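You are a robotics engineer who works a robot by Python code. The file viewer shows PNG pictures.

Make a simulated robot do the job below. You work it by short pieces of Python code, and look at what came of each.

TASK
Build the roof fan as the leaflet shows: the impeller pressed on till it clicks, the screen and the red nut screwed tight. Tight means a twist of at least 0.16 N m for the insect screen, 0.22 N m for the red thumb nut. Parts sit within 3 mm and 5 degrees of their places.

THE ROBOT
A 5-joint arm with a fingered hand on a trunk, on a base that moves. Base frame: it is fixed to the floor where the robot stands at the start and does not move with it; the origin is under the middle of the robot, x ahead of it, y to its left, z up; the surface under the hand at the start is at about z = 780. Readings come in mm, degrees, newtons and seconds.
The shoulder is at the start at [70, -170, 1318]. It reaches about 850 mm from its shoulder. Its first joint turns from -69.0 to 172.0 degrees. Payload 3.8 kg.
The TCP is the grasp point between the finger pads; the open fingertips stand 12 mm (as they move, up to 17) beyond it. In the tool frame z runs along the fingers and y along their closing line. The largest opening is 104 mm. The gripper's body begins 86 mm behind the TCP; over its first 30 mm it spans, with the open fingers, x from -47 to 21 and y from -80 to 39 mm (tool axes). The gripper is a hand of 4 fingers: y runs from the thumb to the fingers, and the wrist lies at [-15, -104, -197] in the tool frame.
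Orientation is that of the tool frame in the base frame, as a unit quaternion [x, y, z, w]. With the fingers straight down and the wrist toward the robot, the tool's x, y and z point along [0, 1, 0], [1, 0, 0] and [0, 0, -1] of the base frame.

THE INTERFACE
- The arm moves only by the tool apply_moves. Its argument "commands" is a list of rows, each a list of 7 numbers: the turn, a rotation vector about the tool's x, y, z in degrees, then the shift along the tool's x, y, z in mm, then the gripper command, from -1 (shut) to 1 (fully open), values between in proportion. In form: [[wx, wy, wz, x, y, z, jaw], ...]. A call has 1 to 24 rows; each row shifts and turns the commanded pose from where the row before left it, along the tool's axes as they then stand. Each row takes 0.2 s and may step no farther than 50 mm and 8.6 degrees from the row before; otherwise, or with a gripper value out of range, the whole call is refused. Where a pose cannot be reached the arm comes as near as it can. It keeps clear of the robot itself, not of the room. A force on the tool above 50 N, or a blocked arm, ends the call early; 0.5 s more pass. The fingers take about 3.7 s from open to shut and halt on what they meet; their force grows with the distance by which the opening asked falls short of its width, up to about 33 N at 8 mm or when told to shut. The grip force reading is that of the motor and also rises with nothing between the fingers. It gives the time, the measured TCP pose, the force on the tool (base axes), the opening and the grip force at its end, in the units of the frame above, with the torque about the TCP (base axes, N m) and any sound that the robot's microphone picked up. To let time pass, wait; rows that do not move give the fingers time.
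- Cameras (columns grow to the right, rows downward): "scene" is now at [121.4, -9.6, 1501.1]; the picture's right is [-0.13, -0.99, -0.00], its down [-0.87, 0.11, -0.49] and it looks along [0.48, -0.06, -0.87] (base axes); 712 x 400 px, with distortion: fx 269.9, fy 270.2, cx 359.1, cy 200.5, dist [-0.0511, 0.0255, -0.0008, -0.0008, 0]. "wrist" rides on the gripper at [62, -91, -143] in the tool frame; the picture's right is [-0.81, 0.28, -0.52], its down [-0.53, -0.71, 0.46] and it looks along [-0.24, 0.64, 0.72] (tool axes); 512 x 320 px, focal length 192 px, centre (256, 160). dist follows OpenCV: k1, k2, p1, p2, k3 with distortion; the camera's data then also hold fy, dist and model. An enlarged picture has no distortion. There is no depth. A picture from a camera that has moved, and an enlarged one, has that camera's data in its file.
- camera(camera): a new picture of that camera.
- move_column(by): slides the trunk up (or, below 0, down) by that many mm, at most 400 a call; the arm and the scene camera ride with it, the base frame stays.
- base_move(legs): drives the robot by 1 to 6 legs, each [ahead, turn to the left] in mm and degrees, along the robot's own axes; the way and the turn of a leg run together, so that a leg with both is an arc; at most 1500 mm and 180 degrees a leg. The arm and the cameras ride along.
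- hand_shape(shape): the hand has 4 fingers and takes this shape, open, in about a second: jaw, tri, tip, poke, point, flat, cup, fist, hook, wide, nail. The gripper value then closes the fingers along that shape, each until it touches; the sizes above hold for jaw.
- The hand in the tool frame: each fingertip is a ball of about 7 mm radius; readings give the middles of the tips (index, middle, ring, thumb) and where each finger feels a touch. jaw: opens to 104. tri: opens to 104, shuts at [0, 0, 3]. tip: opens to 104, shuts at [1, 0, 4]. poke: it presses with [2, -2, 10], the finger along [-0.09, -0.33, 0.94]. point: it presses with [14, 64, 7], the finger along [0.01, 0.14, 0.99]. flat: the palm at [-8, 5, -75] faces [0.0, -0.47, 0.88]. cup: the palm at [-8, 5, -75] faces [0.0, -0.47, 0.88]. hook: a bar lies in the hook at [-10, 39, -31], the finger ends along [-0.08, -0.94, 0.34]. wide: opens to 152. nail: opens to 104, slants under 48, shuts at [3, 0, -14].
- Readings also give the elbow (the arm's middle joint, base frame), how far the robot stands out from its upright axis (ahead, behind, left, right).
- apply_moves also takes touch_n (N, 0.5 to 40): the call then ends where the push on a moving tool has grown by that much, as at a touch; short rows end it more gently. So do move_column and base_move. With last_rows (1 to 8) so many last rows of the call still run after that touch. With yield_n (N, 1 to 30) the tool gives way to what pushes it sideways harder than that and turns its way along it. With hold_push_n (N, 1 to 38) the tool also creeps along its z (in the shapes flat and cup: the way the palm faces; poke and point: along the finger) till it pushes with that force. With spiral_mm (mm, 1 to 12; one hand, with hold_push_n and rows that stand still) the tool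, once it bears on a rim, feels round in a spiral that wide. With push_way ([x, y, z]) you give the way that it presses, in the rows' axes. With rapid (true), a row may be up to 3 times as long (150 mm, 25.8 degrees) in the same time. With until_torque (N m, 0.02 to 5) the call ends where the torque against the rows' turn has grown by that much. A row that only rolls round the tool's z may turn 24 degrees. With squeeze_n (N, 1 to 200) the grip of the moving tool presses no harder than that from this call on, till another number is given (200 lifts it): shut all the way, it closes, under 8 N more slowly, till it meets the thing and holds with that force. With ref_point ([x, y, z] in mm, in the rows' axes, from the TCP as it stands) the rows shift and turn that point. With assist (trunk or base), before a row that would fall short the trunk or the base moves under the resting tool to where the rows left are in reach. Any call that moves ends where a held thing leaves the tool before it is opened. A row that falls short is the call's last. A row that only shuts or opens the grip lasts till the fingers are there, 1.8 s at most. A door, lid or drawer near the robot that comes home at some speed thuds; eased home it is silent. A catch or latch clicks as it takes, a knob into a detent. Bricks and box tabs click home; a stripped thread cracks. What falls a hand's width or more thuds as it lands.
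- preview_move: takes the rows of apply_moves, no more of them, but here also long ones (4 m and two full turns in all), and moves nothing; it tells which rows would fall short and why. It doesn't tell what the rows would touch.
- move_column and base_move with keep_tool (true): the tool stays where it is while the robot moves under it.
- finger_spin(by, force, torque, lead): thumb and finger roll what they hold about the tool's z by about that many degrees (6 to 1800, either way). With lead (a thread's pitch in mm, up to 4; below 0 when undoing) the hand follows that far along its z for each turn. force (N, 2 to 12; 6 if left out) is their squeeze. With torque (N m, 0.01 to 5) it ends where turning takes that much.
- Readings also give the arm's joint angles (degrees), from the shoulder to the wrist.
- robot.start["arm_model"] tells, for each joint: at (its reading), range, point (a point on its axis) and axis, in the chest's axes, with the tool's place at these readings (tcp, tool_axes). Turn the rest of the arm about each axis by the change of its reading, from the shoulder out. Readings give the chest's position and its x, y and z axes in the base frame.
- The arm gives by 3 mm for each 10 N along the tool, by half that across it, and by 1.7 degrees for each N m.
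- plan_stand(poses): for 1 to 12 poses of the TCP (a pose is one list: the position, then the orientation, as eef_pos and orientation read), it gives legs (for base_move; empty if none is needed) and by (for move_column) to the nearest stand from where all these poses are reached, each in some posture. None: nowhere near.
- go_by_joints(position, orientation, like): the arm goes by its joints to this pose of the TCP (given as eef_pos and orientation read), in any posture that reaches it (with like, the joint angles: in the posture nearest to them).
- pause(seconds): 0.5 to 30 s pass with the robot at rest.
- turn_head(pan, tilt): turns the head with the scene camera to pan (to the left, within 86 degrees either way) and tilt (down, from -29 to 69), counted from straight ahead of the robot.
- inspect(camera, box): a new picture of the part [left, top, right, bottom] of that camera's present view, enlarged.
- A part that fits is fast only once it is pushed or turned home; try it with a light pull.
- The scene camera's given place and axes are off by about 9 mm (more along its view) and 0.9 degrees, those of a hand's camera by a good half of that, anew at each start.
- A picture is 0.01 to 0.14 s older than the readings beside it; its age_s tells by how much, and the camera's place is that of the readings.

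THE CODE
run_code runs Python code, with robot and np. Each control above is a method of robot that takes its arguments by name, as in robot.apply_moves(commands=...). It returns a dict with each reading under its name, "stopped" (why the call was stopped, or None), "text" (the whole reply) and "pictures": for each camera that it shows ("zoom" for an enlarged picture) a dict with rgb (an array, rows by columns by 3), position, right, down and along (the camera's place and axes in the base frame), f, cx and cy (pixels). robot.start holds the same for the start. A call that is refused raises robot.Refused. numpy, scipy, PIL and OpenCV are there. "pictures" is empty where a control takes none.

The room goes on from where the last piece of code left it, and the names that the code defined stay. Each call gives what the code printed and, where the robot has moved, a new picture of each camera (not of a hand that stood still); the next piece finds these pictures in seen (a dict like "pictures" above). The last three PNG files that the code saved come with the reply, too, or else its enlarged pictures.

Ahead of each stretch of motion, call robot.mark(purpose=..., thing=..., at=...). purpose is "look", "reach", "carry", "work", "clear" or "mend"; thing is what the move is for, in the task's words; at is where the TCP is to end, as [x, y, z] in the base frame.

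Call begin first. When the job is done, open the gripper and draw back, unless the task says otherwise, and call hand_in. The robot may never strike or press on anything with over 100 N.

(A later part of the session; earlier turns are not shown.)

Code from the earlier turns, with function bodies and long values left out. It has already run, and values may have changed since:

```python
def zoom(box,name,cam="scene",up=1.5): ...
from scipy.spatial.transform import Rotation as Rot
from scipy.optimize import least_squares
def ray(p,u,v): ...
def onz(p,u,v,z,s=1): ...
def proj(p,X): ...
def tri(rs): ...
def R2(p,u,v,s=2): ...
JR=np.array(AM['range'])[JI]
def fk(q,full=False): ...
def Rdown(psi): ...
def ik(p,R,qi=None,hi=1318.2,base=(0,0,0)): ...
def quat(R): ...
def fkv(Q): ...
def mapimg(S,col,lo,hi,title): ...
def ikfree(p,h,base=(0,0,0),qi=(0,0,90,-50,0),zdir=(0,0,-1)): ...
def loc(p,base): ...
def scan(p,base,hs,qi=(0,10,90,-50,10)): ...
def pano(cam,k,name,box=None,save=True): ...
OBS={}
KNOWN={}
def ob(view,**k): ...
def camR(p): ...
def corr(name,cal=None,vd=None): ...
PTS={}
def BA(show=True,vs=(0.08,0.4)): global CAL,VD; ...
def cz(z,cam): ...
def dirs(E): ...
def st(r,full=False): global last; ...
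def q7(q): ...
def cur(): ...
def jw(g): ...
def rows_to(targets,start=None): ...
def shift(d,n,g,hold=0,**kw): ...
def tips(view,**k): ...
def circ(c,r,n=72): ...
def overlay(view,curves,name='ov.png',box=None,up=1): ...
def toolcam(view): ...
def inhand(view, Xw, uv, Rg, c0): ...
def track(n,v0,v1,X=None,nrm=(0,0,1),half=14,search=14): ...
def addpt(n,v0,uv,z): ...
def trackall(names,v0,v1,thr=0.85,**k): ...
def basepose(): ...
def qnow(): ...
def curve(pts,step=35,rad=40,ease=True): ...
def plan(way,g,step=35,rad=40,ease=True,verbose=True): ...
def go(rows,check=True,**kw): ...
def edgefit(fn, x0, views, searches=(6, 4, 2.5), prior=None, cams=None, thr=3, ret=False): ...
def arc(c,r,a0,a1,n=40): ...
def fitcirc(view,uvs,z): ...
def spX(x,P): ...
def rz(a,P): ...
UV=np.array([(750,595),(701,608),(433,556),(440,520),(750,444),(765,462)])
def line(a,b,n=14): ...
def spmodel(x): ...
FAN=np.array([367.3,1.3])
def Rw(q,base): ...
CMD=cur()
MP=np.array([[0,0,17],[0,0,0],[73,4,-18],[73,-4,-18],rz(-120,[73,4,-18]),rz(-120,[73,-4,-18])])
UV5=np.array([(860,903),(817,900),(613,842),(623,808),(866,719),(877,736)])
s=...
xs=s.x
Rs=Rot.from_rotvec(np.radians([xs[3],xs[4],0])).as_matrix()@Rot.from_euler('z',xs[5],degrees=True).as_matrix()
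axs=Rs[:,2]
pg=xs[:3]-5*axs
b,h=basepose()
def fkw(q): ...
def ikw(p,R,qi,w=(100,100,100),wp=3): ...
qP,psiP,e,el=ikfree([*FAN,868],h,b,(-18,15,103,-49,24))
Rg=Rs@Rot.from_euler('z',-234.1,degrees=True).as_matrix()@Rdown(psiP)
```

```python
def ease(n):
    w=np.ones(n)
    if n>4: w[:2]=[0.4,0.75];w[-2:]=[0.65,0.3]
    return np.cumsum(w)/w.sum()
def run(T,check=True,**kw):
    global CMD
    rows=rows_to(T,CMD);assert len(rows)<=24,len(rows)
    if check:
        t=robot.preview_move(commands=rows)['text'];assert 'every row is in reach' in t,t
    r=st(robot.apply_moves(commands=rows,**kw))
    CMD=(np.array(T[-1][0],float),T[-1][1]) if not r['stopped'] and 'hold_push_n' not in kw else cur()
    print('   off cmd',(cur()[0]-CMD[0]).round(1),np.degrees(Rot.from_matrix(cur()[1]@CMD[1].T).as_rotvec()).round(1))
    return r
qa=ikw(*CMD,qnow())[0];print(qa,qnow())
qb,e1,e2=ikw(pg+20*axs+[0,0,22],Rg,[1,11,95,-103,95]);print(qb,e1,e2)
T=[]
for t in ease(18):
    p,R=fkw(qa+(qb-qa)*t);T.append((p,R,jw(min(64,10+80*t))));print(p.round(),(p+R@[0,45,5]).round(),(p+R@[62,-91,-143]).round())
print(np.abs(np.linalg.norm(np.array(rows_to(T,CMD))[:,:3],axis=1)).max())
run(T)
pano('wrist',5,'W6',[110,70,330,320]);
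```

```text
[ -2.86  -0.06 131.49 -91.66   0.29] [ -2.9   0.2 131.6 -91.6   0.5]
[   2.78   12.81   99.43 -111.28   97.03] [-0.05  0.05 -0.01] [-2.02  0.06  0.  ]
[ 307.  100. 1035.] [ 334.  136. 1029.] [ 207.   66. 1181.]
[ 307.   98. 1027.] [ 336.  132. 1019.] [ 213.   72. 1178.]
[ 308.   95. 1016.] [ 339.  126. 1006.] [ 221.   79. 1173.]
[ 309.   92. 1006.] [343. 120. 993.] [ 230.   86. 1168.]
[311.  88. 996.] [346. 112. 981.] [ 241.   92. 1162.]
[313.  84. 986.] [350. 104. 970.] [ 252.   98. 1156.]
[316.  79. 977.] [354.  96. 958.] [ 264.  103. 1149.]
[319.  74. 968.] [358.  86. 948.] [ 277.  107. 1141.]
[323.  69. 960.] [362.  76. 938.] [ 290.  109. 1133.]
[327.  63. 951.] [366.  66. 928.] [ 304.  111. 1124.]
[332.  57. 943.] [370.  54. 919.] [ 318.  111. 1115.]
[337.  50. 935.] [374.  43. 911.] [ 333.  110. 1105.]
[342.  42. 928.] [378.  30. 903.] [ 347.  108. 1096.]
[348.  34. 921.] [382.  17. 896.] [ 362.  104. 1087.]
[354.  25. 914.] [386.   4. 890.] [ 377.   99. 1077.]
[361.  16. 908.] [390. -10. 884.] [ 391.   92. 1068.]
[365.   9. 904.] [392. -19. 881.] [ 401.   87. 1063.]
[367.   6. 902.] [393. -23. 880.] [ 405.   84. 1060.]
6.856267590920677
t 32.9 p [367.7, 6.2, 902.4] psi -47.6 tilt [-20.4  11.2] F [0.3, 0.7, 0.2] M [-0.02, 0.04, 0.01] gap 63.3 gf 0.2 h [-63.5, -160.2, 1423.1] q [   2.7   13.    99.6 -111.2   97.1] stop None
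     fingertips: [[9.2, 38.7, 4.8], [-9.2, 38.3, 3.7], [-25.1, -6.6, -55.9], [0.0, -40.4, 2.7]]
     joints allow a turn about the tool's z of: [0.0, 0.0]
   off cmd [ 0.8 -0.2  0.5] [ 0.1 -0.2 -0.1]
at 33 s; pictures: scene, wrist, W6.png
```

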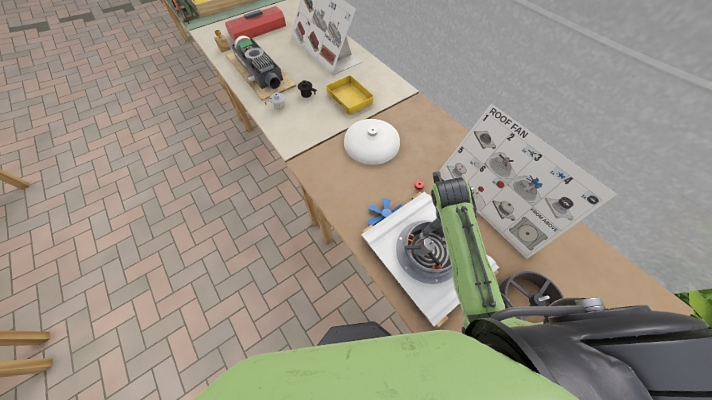

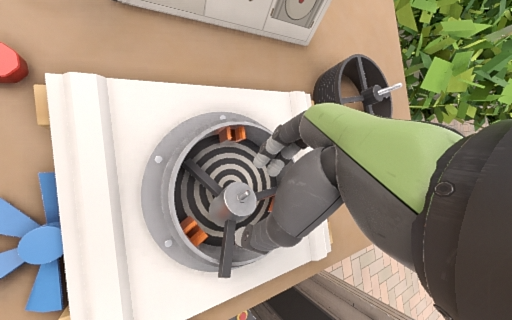

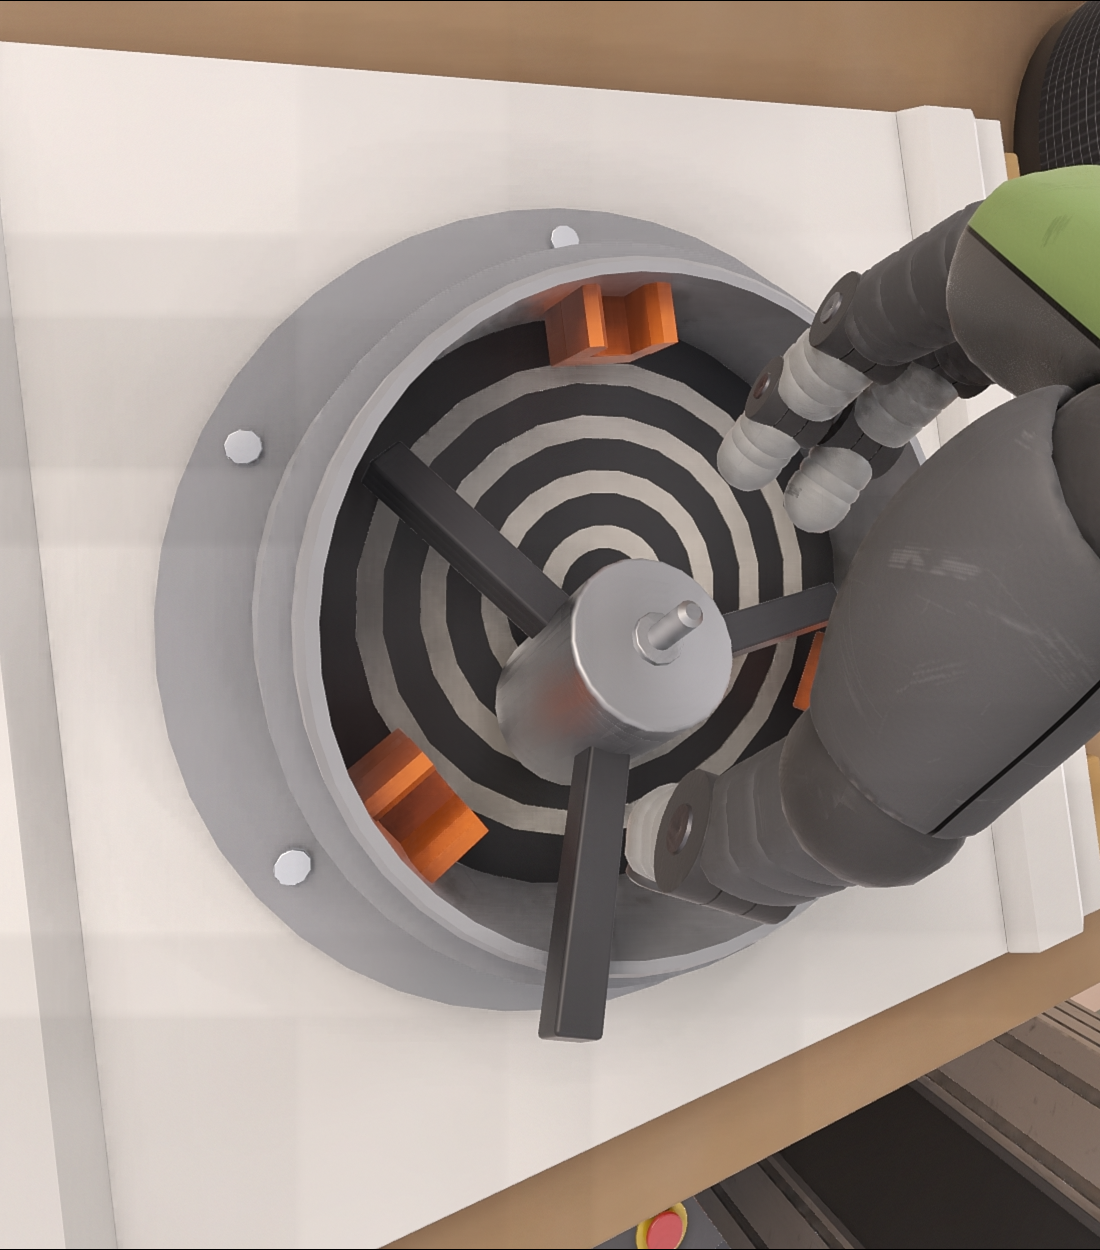

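```python
pano('wrist',4,'W6l',[0,30,130,320]);
ob('W6',rv3=(292,867),shBR=(1000,121),d_shaft=(689,612),slC=(605,356),rv4=(242,446),rv5=(565,238))
for n in('rv4','rv5'): KNOWN[n]=(np.array([np.nan,np.nan,820.3]),1.5)
BA(show=['rv1','rv2','rv3','rv4','rv5','imp','d_shaft','slC','slD','shBR'],vs=(0.1,0.7))
print((PTS['rv1']+PTS['rv4'])/2,(PTS['rv2']+PTS['rv5'])/2)
MP6=np.array([[0,0,17],[0,0,0],[73,4,-18],[73,-4,-18],rz(-120,[73,4,-18]),rz(-120,[73,-4,-18])]);UV6=np.array([(689,612),(651,646),(602,1039),(555,1040),(375,459),(398,441)])
s=least_squares(lambda x:np.r_[(proj(corr('W4'),spX(x,MP))-UV).ravel(),(proj(corr('W5'),spX(x,MP))-UV5).ravel(),(proj(corr('W6'),spX(x,MP6))-UV6).ravel()],xs);xs=s.x;print(xs,s.fun)
overlay('W6',spmodel(xs)+[circ([*FAN,866],75)],box=[250,230,950,1060],up=1.3)
```

```text
scene [  1.01   0.29  -0.44  -7.81  -7.7  -13.45  -0.  ] sd [0.1  0.09 0.09 1.15 1.34 1.94 0.23]
wrist [-0.07  0.39  0.38 -1.19  0.58 -1.65  0.01] sd [0.09 0.1  0.09 0.81 0.65 1.14 0.23]
S0 31 med 0.48 [-0.    0.   -0.03 -0.06 -0.24  0.1 ] []
S0r 8 med 0.5 [-0.   -0.01  0.02 -0.1  -0.02 -0.05] []
S1 7 med 0.76 [ 0.01 -0.01  0.02 -0.01  0.01  0.09] [('arm2', 4.2)]
S2 17 med 0.42 [ 0.02 -0.   -0.03  0.06 -0.24 -0.09] []
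S3 19 med 0.42 [ 0.02 -0.01 -0.03 -0.08 -0.06 -0.12] []
S4 20 med 0.92 [-0.    0.01  0.03  0.16  0.34  0.1 ] []
S5 13 med 0.86 [-0.03  0.03  0.01 -0.05  0.14 -0.07] []
W0 13 med 0.91 [ 0.   -0.02 -0.05 -0.22  0.05 -0.11] [('spkB', 3.1)]
W0r 3 med 0.83 [-0.02 -0.01  0.02 -0.02  0.04 -0.01] []
W1 12 med 0.49 [ 0.02 -0.    0.02 -0.07  0.66  0.1 ] []
W2 8 med 0.3 [-0.06  0.02 -0.02  0.27 -0.98 -0.11] [('mtop', 3.2)]
W3 5 med 0.54 [ 0.07  0.01  0.   -0.01 -0.1  -0.06] []
W4 16 med 0.36 [ 0.01 -0.01  0.01  0.4   0.12  0.36] []
W5 11 med 0.58 [ 0.    0.04  0.05 -0.28 -0.2   0.04] []
W6 6 med 0.11 [-0.02 -0.   -0.01 -0.1   0.44 -0.24] [('slC', 11.4)]
  rv1 [312.6 -76.  819.3] [0.8 0.7 2.5]
  rv2 [274.   10.6 818.6] [0.7 0.6 2.1]
  rv3 [329.6  87.5 819.2] [0.7 0.7 1.6]
  shBR [ 488.9 -181.9  814.7] [0.9 0.7 1.6]
  imp [362.2 182.4 819.5] [1.2 1.3 2.6]
  d_shaft [368.8   6.  879.4] [0.6 0.6 1.4]
  slC [426.3   0.3 845.1] [0.9 0.7 1.8]
  slD [425.8  -9.6 843.7] [2.1 0.7 3.3]
  rv4 [424.   77.7 820.3] [0.7 0.8 1.5]
  rv5 [462.7  -8.8 820.3] [0.8 1.1 1.5]
[368.3    0.86 819.8 ] [368.34   0.88 819.46]
[361.86   9.29 865.33  12.88  22.59 148.43] [ 1.77  1.07  2.69 -3.32 -3.21 -1.31 -0.55  0.89  1.22 -0.87 -2.26 -1.07 -0.22  1.41 -1.89 -2.03 -0.76 -4.   -0.02 -1.78  0.72  0.17 -3.01  0.51  4.74  2.24
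  4.11 -3.24 -3.83 -0.49  4.1  -5.09 -2.05  2.58 -0.08  1.75]
at 33 s; pictures: W6l.png, ov.png
```

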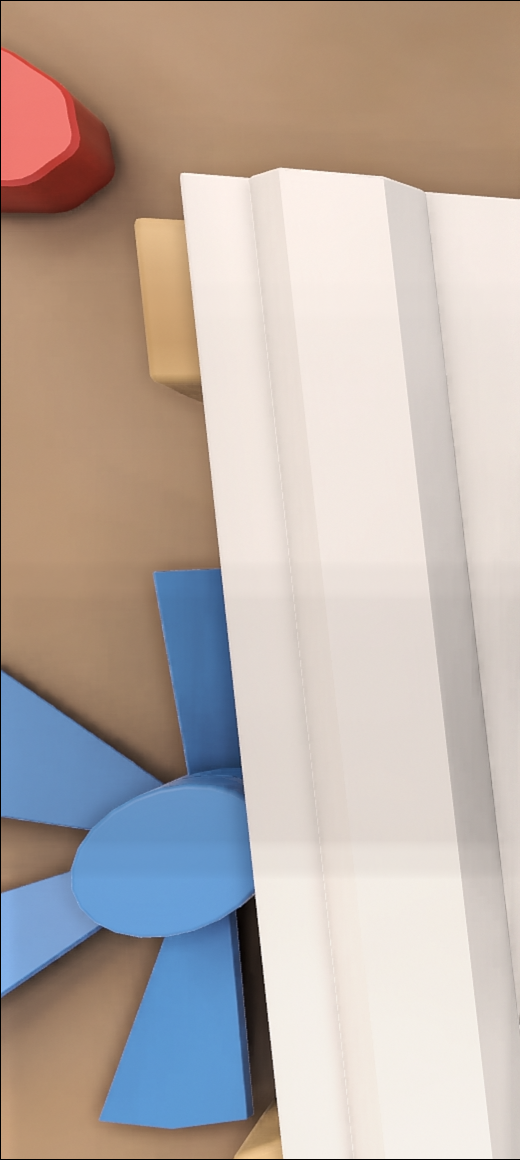

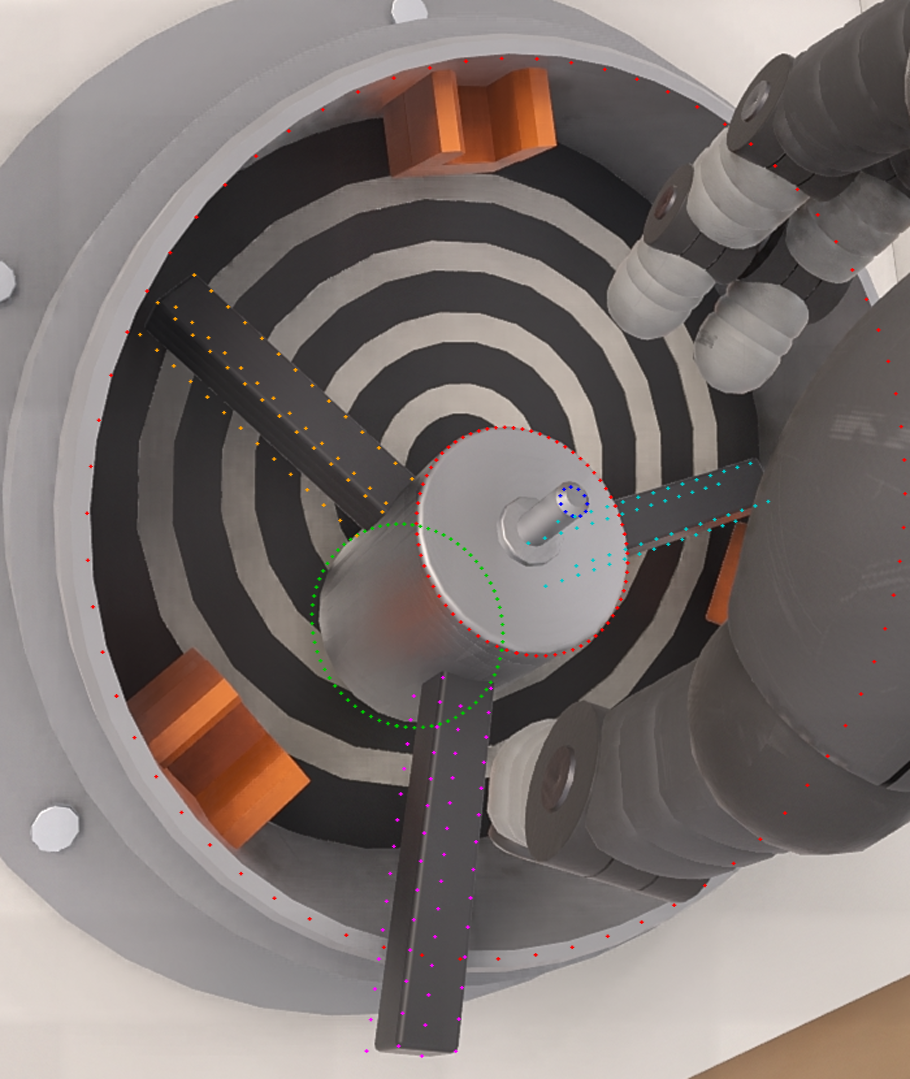

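```python
del OBS['slC']['W6']
FAN=np.array([368.3,0.9])
Rs=Rot.from_rotvec(np.radians([xs[3],xs[4],0])).as_matrix()@Rot.from_euler('z',xs[5],degrees=True).as_matrix();axs=Rs[:,2]
Rg=Rs@Rot.from_euler('z',-234.1,degrees=True).as_matrix()@Rdown(psiP)
pg=xs[:3]-5.8*axs+Rg@[0.3,0.8,0]
T=[];q=qb
P=curve([CMD[0],pg+14*axs,pg],step=8,rad=10)
for p,g in zip(P,np.linspace(63,53,len(P))):
    q,e1,e2=ikw(p,Rg,q);T.append((*fkw(q),jw(g)))
r=run(T,touch_n=4)
if not r['stopped']:
    run([(*CMD,-1)]*3,squeeze_n=10)
pano('wrist',5,'W7',[150,100,330,310]);
```

```text
t 35.4 p [360.7, 9.7, 860.3] psi -48.0 tilt [-21.5  12.2] F [-0.5, -0.4, 0.6] M [0.0, -0.01, 0.04] gap 52.1 gf 0.0 h [-63.4, -160.1, 1423.1] q [   2.4   11.3   92.  -103.2   97.6] stop None
     fingertips: [[8.9, 32.9, 4.5], [-8.6, 33.3, 4.4], [-25.1, -6.8, -54.6], [-0.1, -34.1, 2.4]]
     joints allow a turn about the tool's z of: [0.0, -10.0]
   off cmd [ 0.4 -0.5  0.6] [ 0.  -0.  -0.1]
t 37.5 p [362.1, 10.7, 860.9] psi -48.0 tilt [-21.5  12.2] F [0.0, 0.7, -0.8] M [0.03, -0.01, 0.02] gap 32.3 gf 8.3 h [-63.4, -160.1, 1423.1] q [   2.4   11.3   91.9 -103.2   97.6] stop None
     mean force: [-0.12, 0.07, 0.07]
     fingertips: [[8.5, 21.8, 3.8], [-8.7, 23.3, 3.9], [-25.3, -6.3, -64.4], [-0.2, -26.4, 3.0]]
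     touch: [[6.7, 16.8, 4.0], [-7.6, 18.1, 4.6], -, [-0.7, -19.8, 2.1]]
     joints allow a turn about the tool's z of: [0.0, -10.0]
   off cmd [1.8 0.5 1.2] [ 0.  -0.  -0.1]
at 37 s; pictures: scene, wrist, W7.png
```

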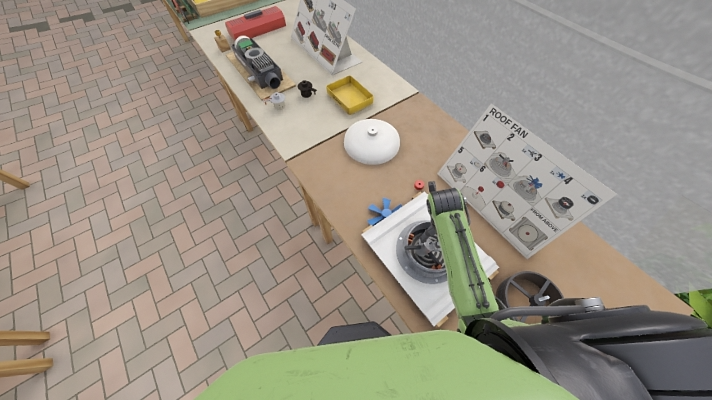

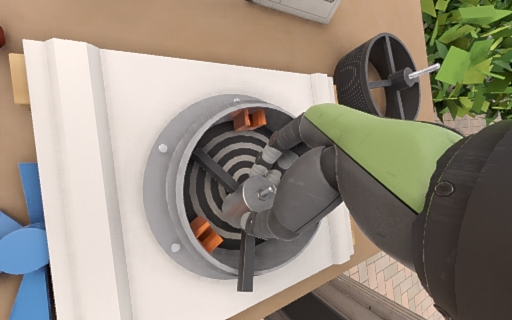

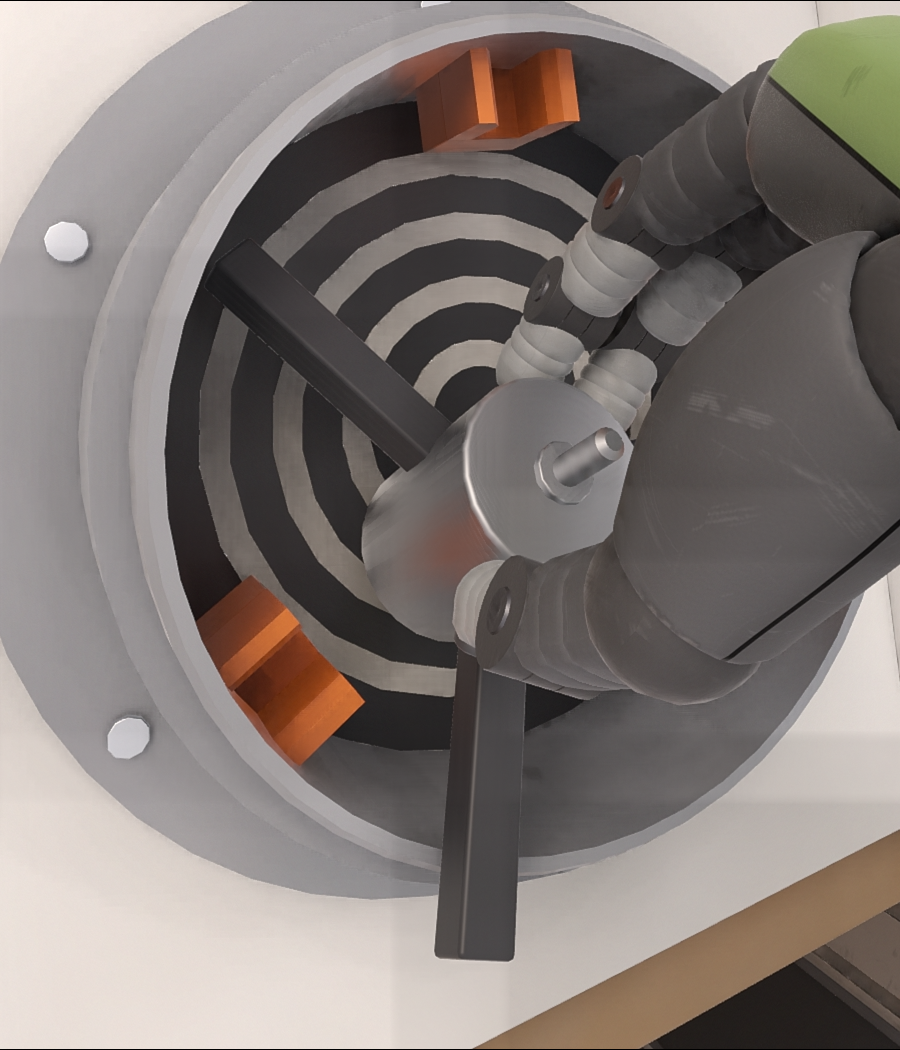

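```python
p0,R0=CMD;qg=ikw(*CMD,qnow())[0]
tipsM=np.vstack([rz(a,np.array([[r_,y,-29] for r_ in(73,) for y in(-4,4)])) for a in(0,120,240)])
tipsT=(spX(xs,tipsM)-p0)@R0
pH=np.r_[FAN,900]+Rdown(38)@[1.5,1.2,0]
qH,psiH,e,el=ikfree(pH,h,b,qP)
T=[];q=qg
for dz in(4,11,20,30,39):
    q,e1,e2=ikw(p0+[-dz*0.03,0,dz],R0,q);T.append((*fkw(q),-1))
q1=q.copy();p1=T[-1][0]
for t in ease(16):
    qi=q1+(qH-q1)*t;pp=p1+(pH-p1)*t+[0,0,14*np.sin(np.pi*t**0.45)]
    q,e1,e2=ikw(pp,fkw(qi)[1],qi);T.append((*fkw(q),-1))
ok=True
for p,R,g in T:
    X=tipsT@R.T+p;d=X[:,:2]-FAN;rr=np.linalg.norm(d,axis=1);an=np.degrees(np.arctan2(d[:,1],d[:,0]));da=np.abs((an+5.9+60)%120-60)
    bad=((rr>74)&(X[:,2]<868))|((rr>55)&(da<12)&(X[:,2]<865));ok&=not bad[2:].any()
    print(p.round(),rr[::2].round(),an[::2].round(),X[::2,2].round(),bad.any())
if ok:
    run(T);pano('wrist',5,'W8',[100,100,330,320]);pano('scene',6,'S8',[385,205,480,290])
```

```text
[360.  10. 864.] [89. 62. 66.] [ 144. -115.   47.] [875. 830. 825.] True
[360.  10. 871.] [89. 63. 66.] [ 144. -115.   47.] [882. 837. 832.] True
[360.  10. 880.] [89. 63. 65.] [ 144. -115.   47.] [891. 846. 841.] True
[359.  10. 890.] [89. 63. 65.] [ 144. -115.   47.] [901. 856. 851.] True
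[359.  10. 899.] [90. 63. 65.] [ 144. -115.   47.] [909. 865. 860.] False
[359.  10. 907.] [89. 62. 66.] [ 146. -113.   49.] [918. 873. 869.] False
[360.  10. 911.] [88. 61. 68.] [ 150. -107.   53.] [921. 875. 874.] False
[361.   9. 913.] [87. 59. 70.] [155. -99.  58.] [922. 875. 879.] False
[361.   9. 913.] [86. 58. 72.] [161. -91.  63.] [922. 874. 881.] False
[362.   8. 913.] [85. 57. 74.] [167. -83.  67.] [920. 872. 883.] False
[362.   8. 912.] [84. 56. 75.] [172. -74.  72.] [917. 871. 884.] False
[363.   7. 911.] [83. 57. 76.] [178. -66.  76.] [913. 870. 885.] False
[364.   6. 910.] [81. 58. 77.] [-176.  -57.   80.] [909. 869. 885.] False
[364.   6. 908.] [80. 59. 77.] [-170.  -49.   85.] [905. 869. 885.] False
[365.   5. 907.] [79. 61. 77.] [-164.  -41.   89.] [900. 869. 885.] False
[366.   5. 906.] [78. 63. 77.] [-158.  -34.   93.] [896. 869. 884.] False
[366.   4. 904.] [76. 65. 77.] [-151.  -27.   98.] [891. 870. 883.] False
[367.   4. 903.] [75. 68. 76.] [-145.  -21.  102.] [886. 872. 881.] False
[368.   3. 901.] [74. 70. 75.] [-138.  -15.  106.] [881. 874. 879.] False
[368.   3. 900.] [73. 72. 75.] [-133.  -11.  108.] [879. 876. 877.] False
[368.   3. 900.] [73. 72. 74.] [-131.  -10.  110.] [877. 876. 877.] False
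at 37 s; pictures: none, as the robot has not moved
```

```python
T=[];q=qg
for dz in(4,11,20,30,41):
    k=min(1,dz/15);q,e1,e2=ikw(p0+[1.6*k,-1.1*k,dz],R0,q);T.append((*fkw(q),-1))
q1=q.copy();p1=T[-1][0]
for t in ease(16):
    qi=q1+(qH-q1)*t;pp=p1+(pH-p1)*t+[0,0,17*np.sin(np.pi*t**0.5)]
    q,e1,e2=ikw(pp,fkw(qi)[1],qi);T.append((*fkw(q),-1))
run(T);pano('wrist',5,'W8',[100,100,330,320]);pano('scene',6,'S8',[385,205,480,290]);
```

```text
t 42.0 p [370.7, 3.4, 900.7] psi 37.9 tilt [0.3 0.1] F [-0.5, 0.5, -1.5] M [-0.02, 0.01, 0.0] gap 33.1 gf 9.9 h [-63.3, -160.2, 1423.1] q [-18.9  17.6 113.9 -60.3  28. ] stop None
     fingertips: [[8.5, 21.8, 3.8], [-8.7, 23.3, 3.9], [-25.2, -3.6, -66.3], [-0.2, -26.4, 3.0]]
     touch: [[7.4, 16.4, 3.7], [-7.5, 19.1, 3.9], -, [-0.5, -20.0, 3.4]]
     joints allow a turn about the tool's z of: [0.0, 0.0]
   off cmd [2.4 0.6 0.7] [ 0.1 -0.3 -0.1]
at 42 s; pictures: scene, wrist, W8.png, S8.png
```

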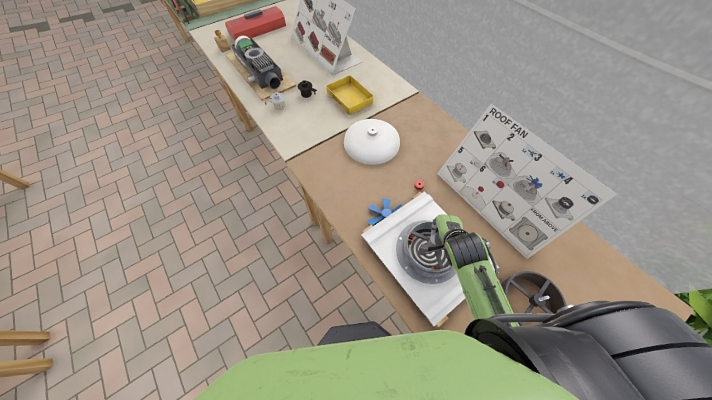

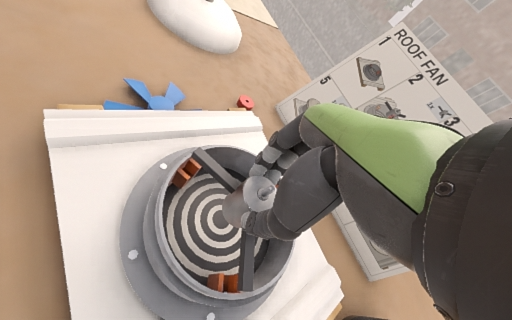

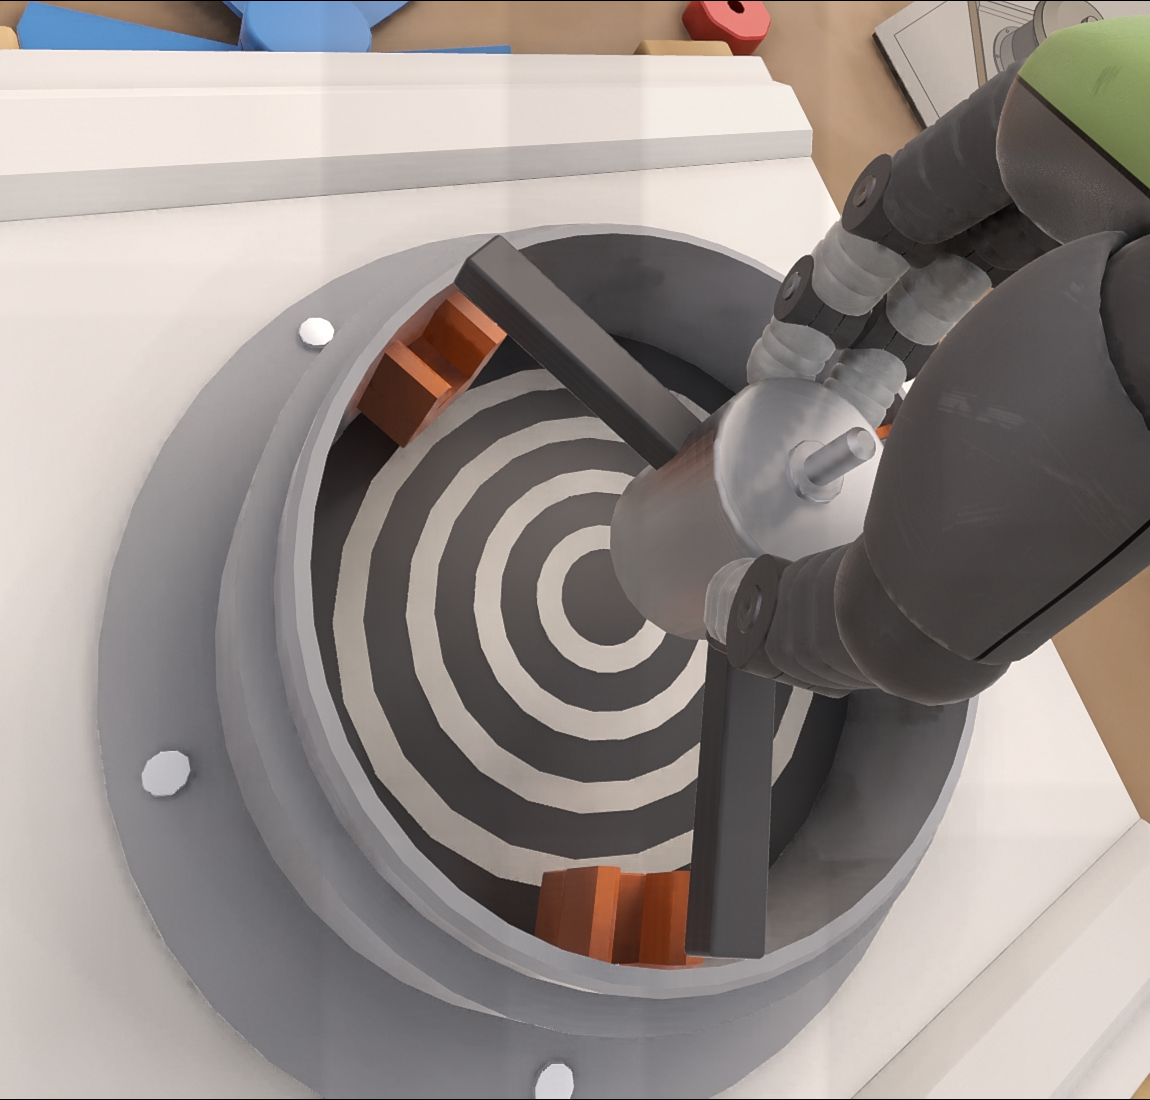

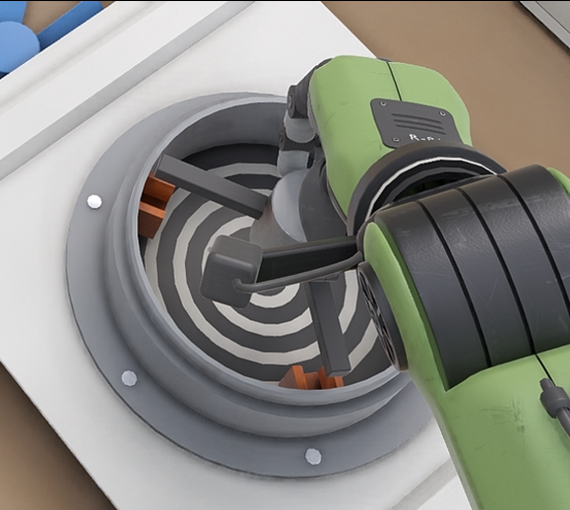

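```python
ob('W8',rv3=(316,331),rv2=(166,773),shBL=(759,56),leafBL=(874,33),nut=(737,7),ring=(608,598))
ob('S8',rv3=(94,201),rv2=(129,378),rv1=(313,456))
ob('W7',rv4=(66,242),rv3=(128,737));ob('W6l',shBL=(180,173))
BA(show=['rv1','rv2','rv3','rv4','rv5','ring','nut','slC','slD'],vs=(0.1,0.7))
FAN=((PTS['rv1']+PTS['rv4']+PTS['rv2']+PTS['rv5'])/4)[:2];print(FAN)
MP8=np.array([[0,0,16.3],[0,0,0],[73,0,-18],rz(-120,[73,0,-18])]);UV8=np.array([(861,443),(809,478),(737,957),(483,247)])
s=least_squares(lambda x:np.r_[(proj(corr('W8'),spX(x,MP8))-UV8).ravel(),(proj(corr('S8'),spX(x,MP8[2:]))-[(340,373),(165,162)]).ravel()],[368,1,905,0,0,234]);x8=s.x;print(x8,s.fun)
c8=corr('W8')
for nm,uv in[('slot2 floor',(621,873)),('',(646,873))]: print(onz(c8,*uv,844))
def slots(z): return np.vstack([rz(a-5.9,np.vstack([line([58,y,z],[75,y,z],8) for y in(-5,5)]))+[*FAN,0] for a in(0,120,240)])
def slotsO(z): return np.vstack([rz(a-5.9,np.vstack([line([58,y,z],[75,y,z],8) for y in(-10.3,10.3)]+[line([58,y,832],[58,y,z],8) for y in(-10.3,10.3)]))+[*FAN,0] for a in(0,120,240)])
overlay('W8',spmodel(x8)+[circ([*FAN,865],75),slots(844),slotsO(862)],box=[280,200,1000,1020],up=1.3)
```

```text
scene [  1.     0.29  -0.46  -7.62  -7.71 -13.39   0.  ] sd [0.09 0.09 0.08 1.12 1.31 1.85 0.23]
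wrist [-0.06  0.38  0.36 -1.3   0.59 -1.97  0.07] sd [0.09 0.09 0.08 0.79 0.57 1.   0.22]
S0 31 med 0.44 [ 0.   -0.   -0.03 -0.06 -0.28  0.11] []
S0r 8 med 0.5 [-0.   -0.02  0.03 -0.11 -0.03 -0.05] []
S1 7 med 0.71 [ 0.01 -0.01  0.02 -0.02  0.01  0.09] [('arm2', 4.1)]
S2 17 med 0.38 [ 0.03 -0.01 -0.03  0.03 -0.26 -0.12] []
S3 19 med 0.38 [ 0.02 -0.02 -0.02 -0.1  -0.08 -0.1 ] []
S4 20 med 0.91 [-0.    0.01  0.03  0.15  0.36  0.08] []
S5 13 med 0.85 [-0.03  0.02  0.02 -0.06  0.16 -0.09] []
S8 3 med 0.28 [-0.01  0.03 -0.01  0.1   0.04  0.02] []
W0 13 med 0.91 [ 0.01 -0.02 -0.05 -0.18 -0.01 -0.08] [('spkB', 3.1)]
W0r 3 med 0.86 [-0.03 -0.01  0.02 -0.02  0.05 -0.01] []
W1 12 med 0.5 [ 0.02  0.    0.02 -0.01  0.64  0.1 ] []
W2 8 med 0.29 [-0.05  0.02 -0.02  0.34 -0.99 -0.07] [('mtop', 3.1)]
W3 5 med 0.55 [ 0.07  0.01  0.   -0.   -0.1  -0.06] []
W4 16 med 0.39 [0.01 0.01 0.01 0.47 0.17 0.48] []
W5 11 med 0.62 [ 0.    0.05  0.04 -0.24 -0.11  0.21] []
W6 5 med 0.13 [-0.02  0.02 -0.02  0.15  0.44 -0.18] []
W6l 1 med 0.22 [-0.02 -0.03 -0.03 -0.28  0.37 -0.13] []
W7 2 med 0.13 [ 0.02 -0.    0.02 -0.03 -0.34  0.02] []
W8 6 med 0.43 [-0.01 -0.04  0.03 -0.25 -0.1  -0.31] []
  rv1 [312.8 -76.2 818.7] [0.7 0.5 2.2]
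  rv2 [274.1  10.4 818. ] [0.5 0.5 1.8]
  rv3 [329.5  87.3 819.3] [0.5 0.6 1.3]
  nut [546.5 192.6 797.5] [1.3 1.1 2. ]
  ring [367.6   0.3 816.8] [1.7 0.5 3.9]
  slC [426.6   0.3 844.6] [2.  0.6 3.1]
  slD [426.   -9.7 843.4] [2.1 0.6 3.3]
  rv4 [423.9  77.7 820.3] [0.6 0.7 1.5]
  rv5 [462.7  -9.  820.3] [0.7 1.1 1.5]
[368.39   0.72]
[370.61   0.21 904.52  -0.23   1.56 232.94] [ 1.12  1.27  0.08 -1.17 -0.74  0.5   0.93  1.21  0.12 -3.4  -4.94 -0.02]
[332.16 -47.21 844.  ]
[336.55 -50.08 844.  ]
at 42 s; pictures: ov.png
```

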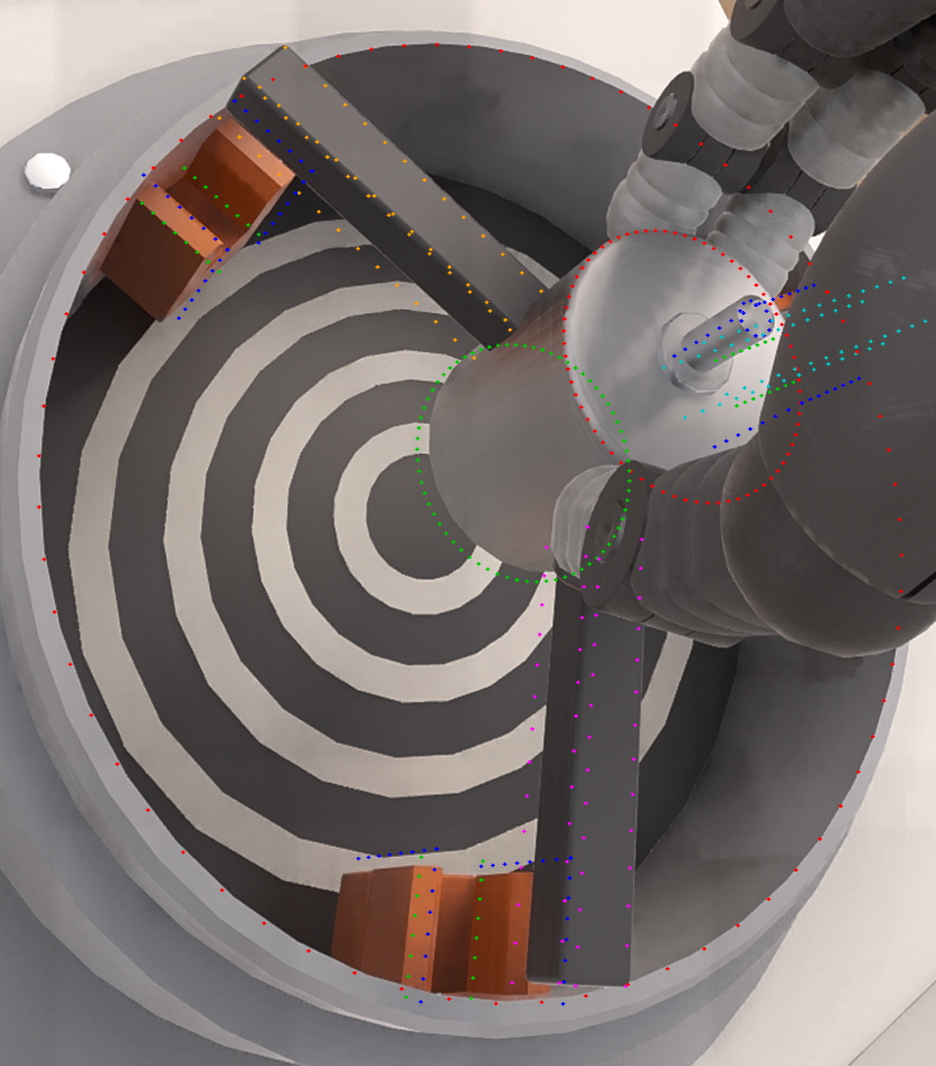

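```python
s=least_squares(lambda x:np.r_[(proj(corr('W8'),spX(x,MP8))-UV8).ravel(),x[3:5]*8],x8);print(s.x,s.fun)
d=FAN-spX(s.x,[0,0,-23])[:2];print(d)
def vplan(way,g,step=35,rad=40,ease_=True,verbose=False):
    b,h=basepose();q=qnow();P=curve([CMD[0]]+list(way),step,rad,ease_);T=[]
    gs=np.linspace(g[0],g[1],len(P)+1)[1:] if isinstance(g,tuple) else [g]*len(P)
    for x,gg in zip(P,gs):
        q,psi,e,el=ikfree(x,h,b,q);T.append((x,Rdown(psi),gg))
        if verbose or e>0.3: print(x.round(1),q.round(),round(psi,1),'err',round(e,1),'elbow',el.round())
        assert e<0.5
    return T
xy=CMD[0][:2]+d
robot.mark(purpose='carry',thing='motor spider',at=[*xy,866])
run(vplan([[*xy,896],[*xy,861]],-1,step=2.5,rad=2,ease_=False),touch_n=2.5)
pano('wrist',5,'W9',[100,100,330,320]);pano('scene',6,'S9',[385,205,480,290]);
```

```text
[370.08   0.28 905.43  -0.02   0.02 233.27] [ 0.56  1.26  0.63 -2.08 -0.66 -0.03 -0.45  0.79 -0.14  0.15]
[-1.69  0.45]
t 45.0 p [368.3, 4.0, 877.8] psi 39.1 tilt [0.1 0.3] F [0.5, -0.9, -1.2] M [-0.02, -0.02, -0.03] gap 33.1 gf 10.3 h [-63.4, -160.3, 1423.1] q [-18.7  16.2 109.  -55.2  26.1] stop stopped in row 12: the force on the tool changed by as much as was asked; the commanded pose now lies on the row's line, as far along as the tool got
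     fingertips: [[8.5, 21.8, 3.8], [-8.7, 23.3, 3.9], [-25.2, -3.6, -66.3], [-0.2, -26.4, 3.0]]
     touch: [[6.6, 17.6, 4.8], [-7.7, 17.5, 4.4], -, [-0.6, -19.2, 2.8]]
     joints allow a turn about the tool's z of: [0.0, 0.0]
     stopped in row 12: the force on the tool changed by as much as was asked; the commanded pose now lies on the row's line, as far along as the tool got
   off cmd [0. 0. 0.] [0. 0. 0.]
at 45 s; pictures: scene, wrist, W9.png, S9.png
```

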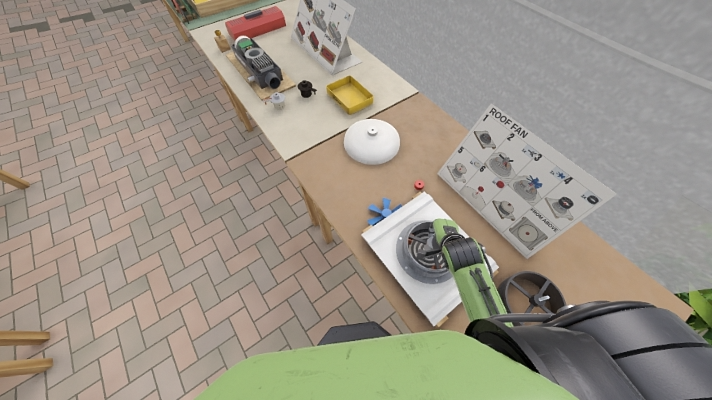

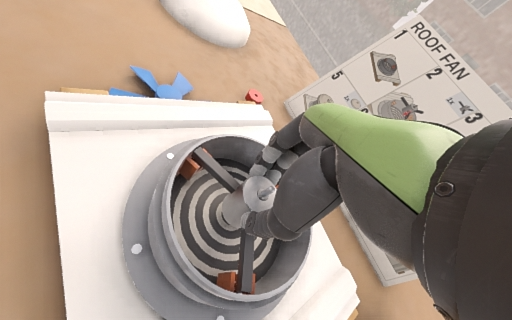

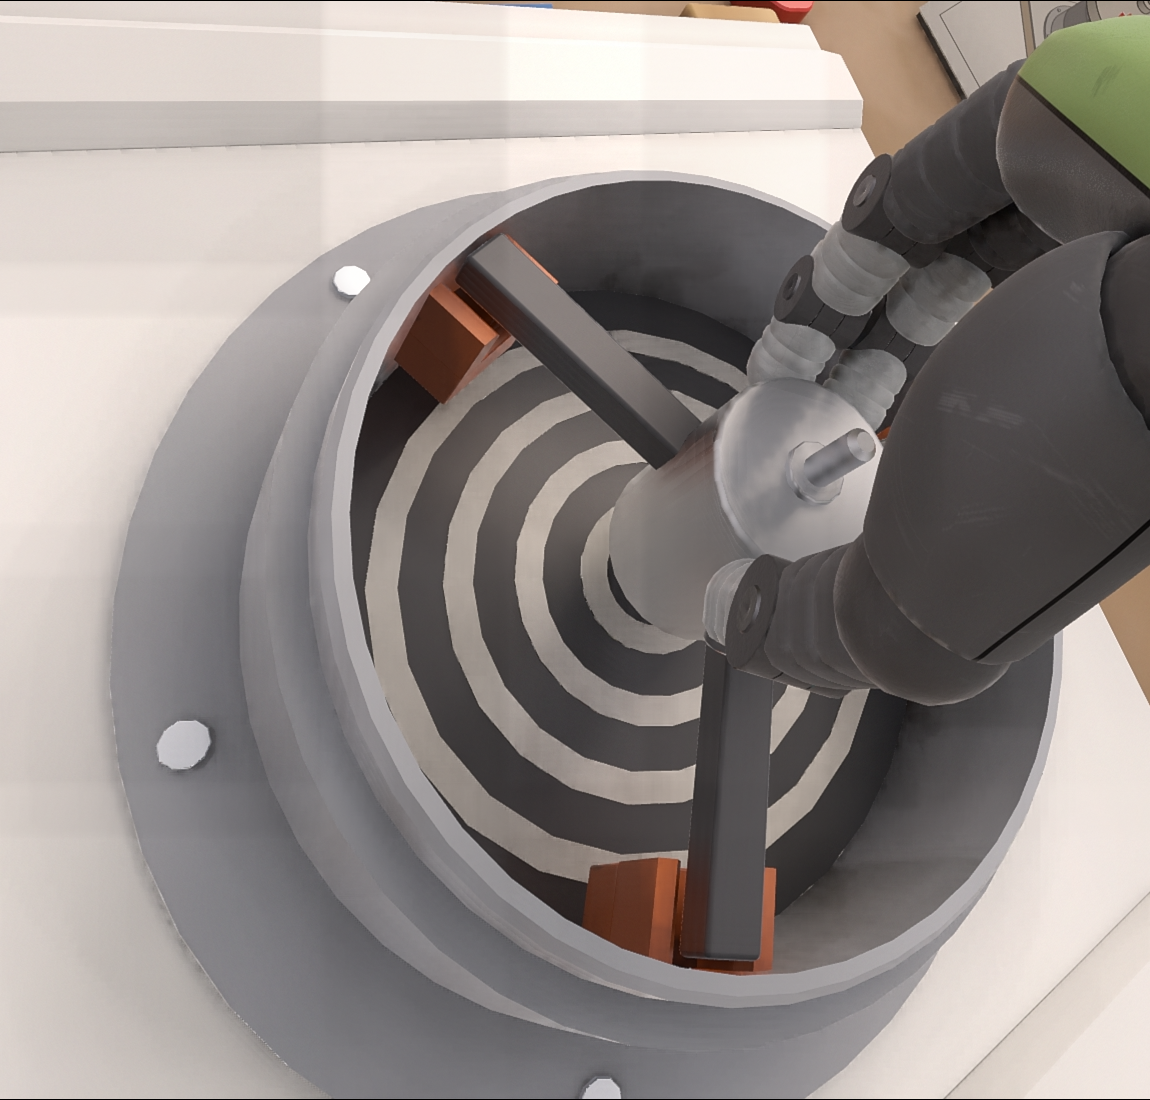

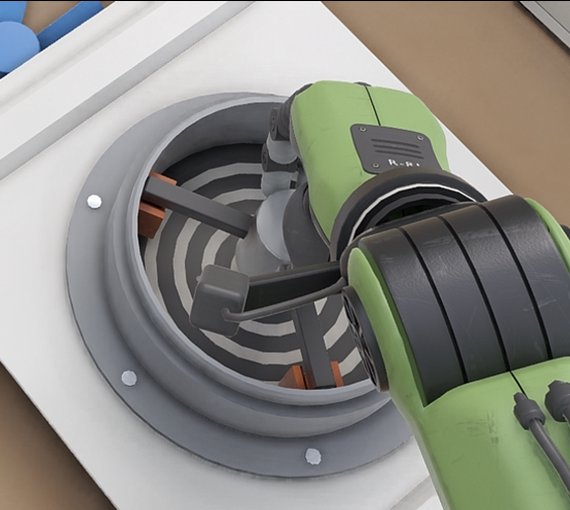

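```python
CMD=(np.r_[xy,877.2],Rdown(ikfree([*xy,877.2],h,b,qnow())[1]))
run(vplan([[*xy,860]],-1,step=2,ease_=False),touch_n=5)
pano('wrist',5,'W10',[100,100,330,320]);
```

```text
t 47.4 p [367.9, 3.1, 864.7] psi 39.9 tilt [0.4 0.3] F [0.7, -0.1, -0.1] M [0.01, 0.02, 0.0] gap 31.7 gf 10.2 h [-63.5, -160.3, 1423.1] q [-18.5  15.6 106.2 -52.3  24.8] stop stopped in row 9: the force on the tool changed by as much as was asked; the commanded pose now lies on the row's line, as far along as the tool got
     fingertips: [[8.5, 21.8, 3.8], [-10.0, 22.3, 4.0], [-25.2, -3.6, -66.3], [-0.2, -26.4, 3.0]]
     touch: [[7.9, 17.2, 3.8], [-8.1, 18.0, 3.7], -, [0.7, -19.9, 2.4]]
     joints allow a turn about the tool's z of: [0.0, 0.0]
     stopped in row 9: the force on the tool changed by as much as was asked; the commanded pose now lies on the row's line, as far along as the tool got
   off cmd [0. 0. 0.] [0. 0. 0.]
at 47 s; pictures: scene, wrist, W10.png
```

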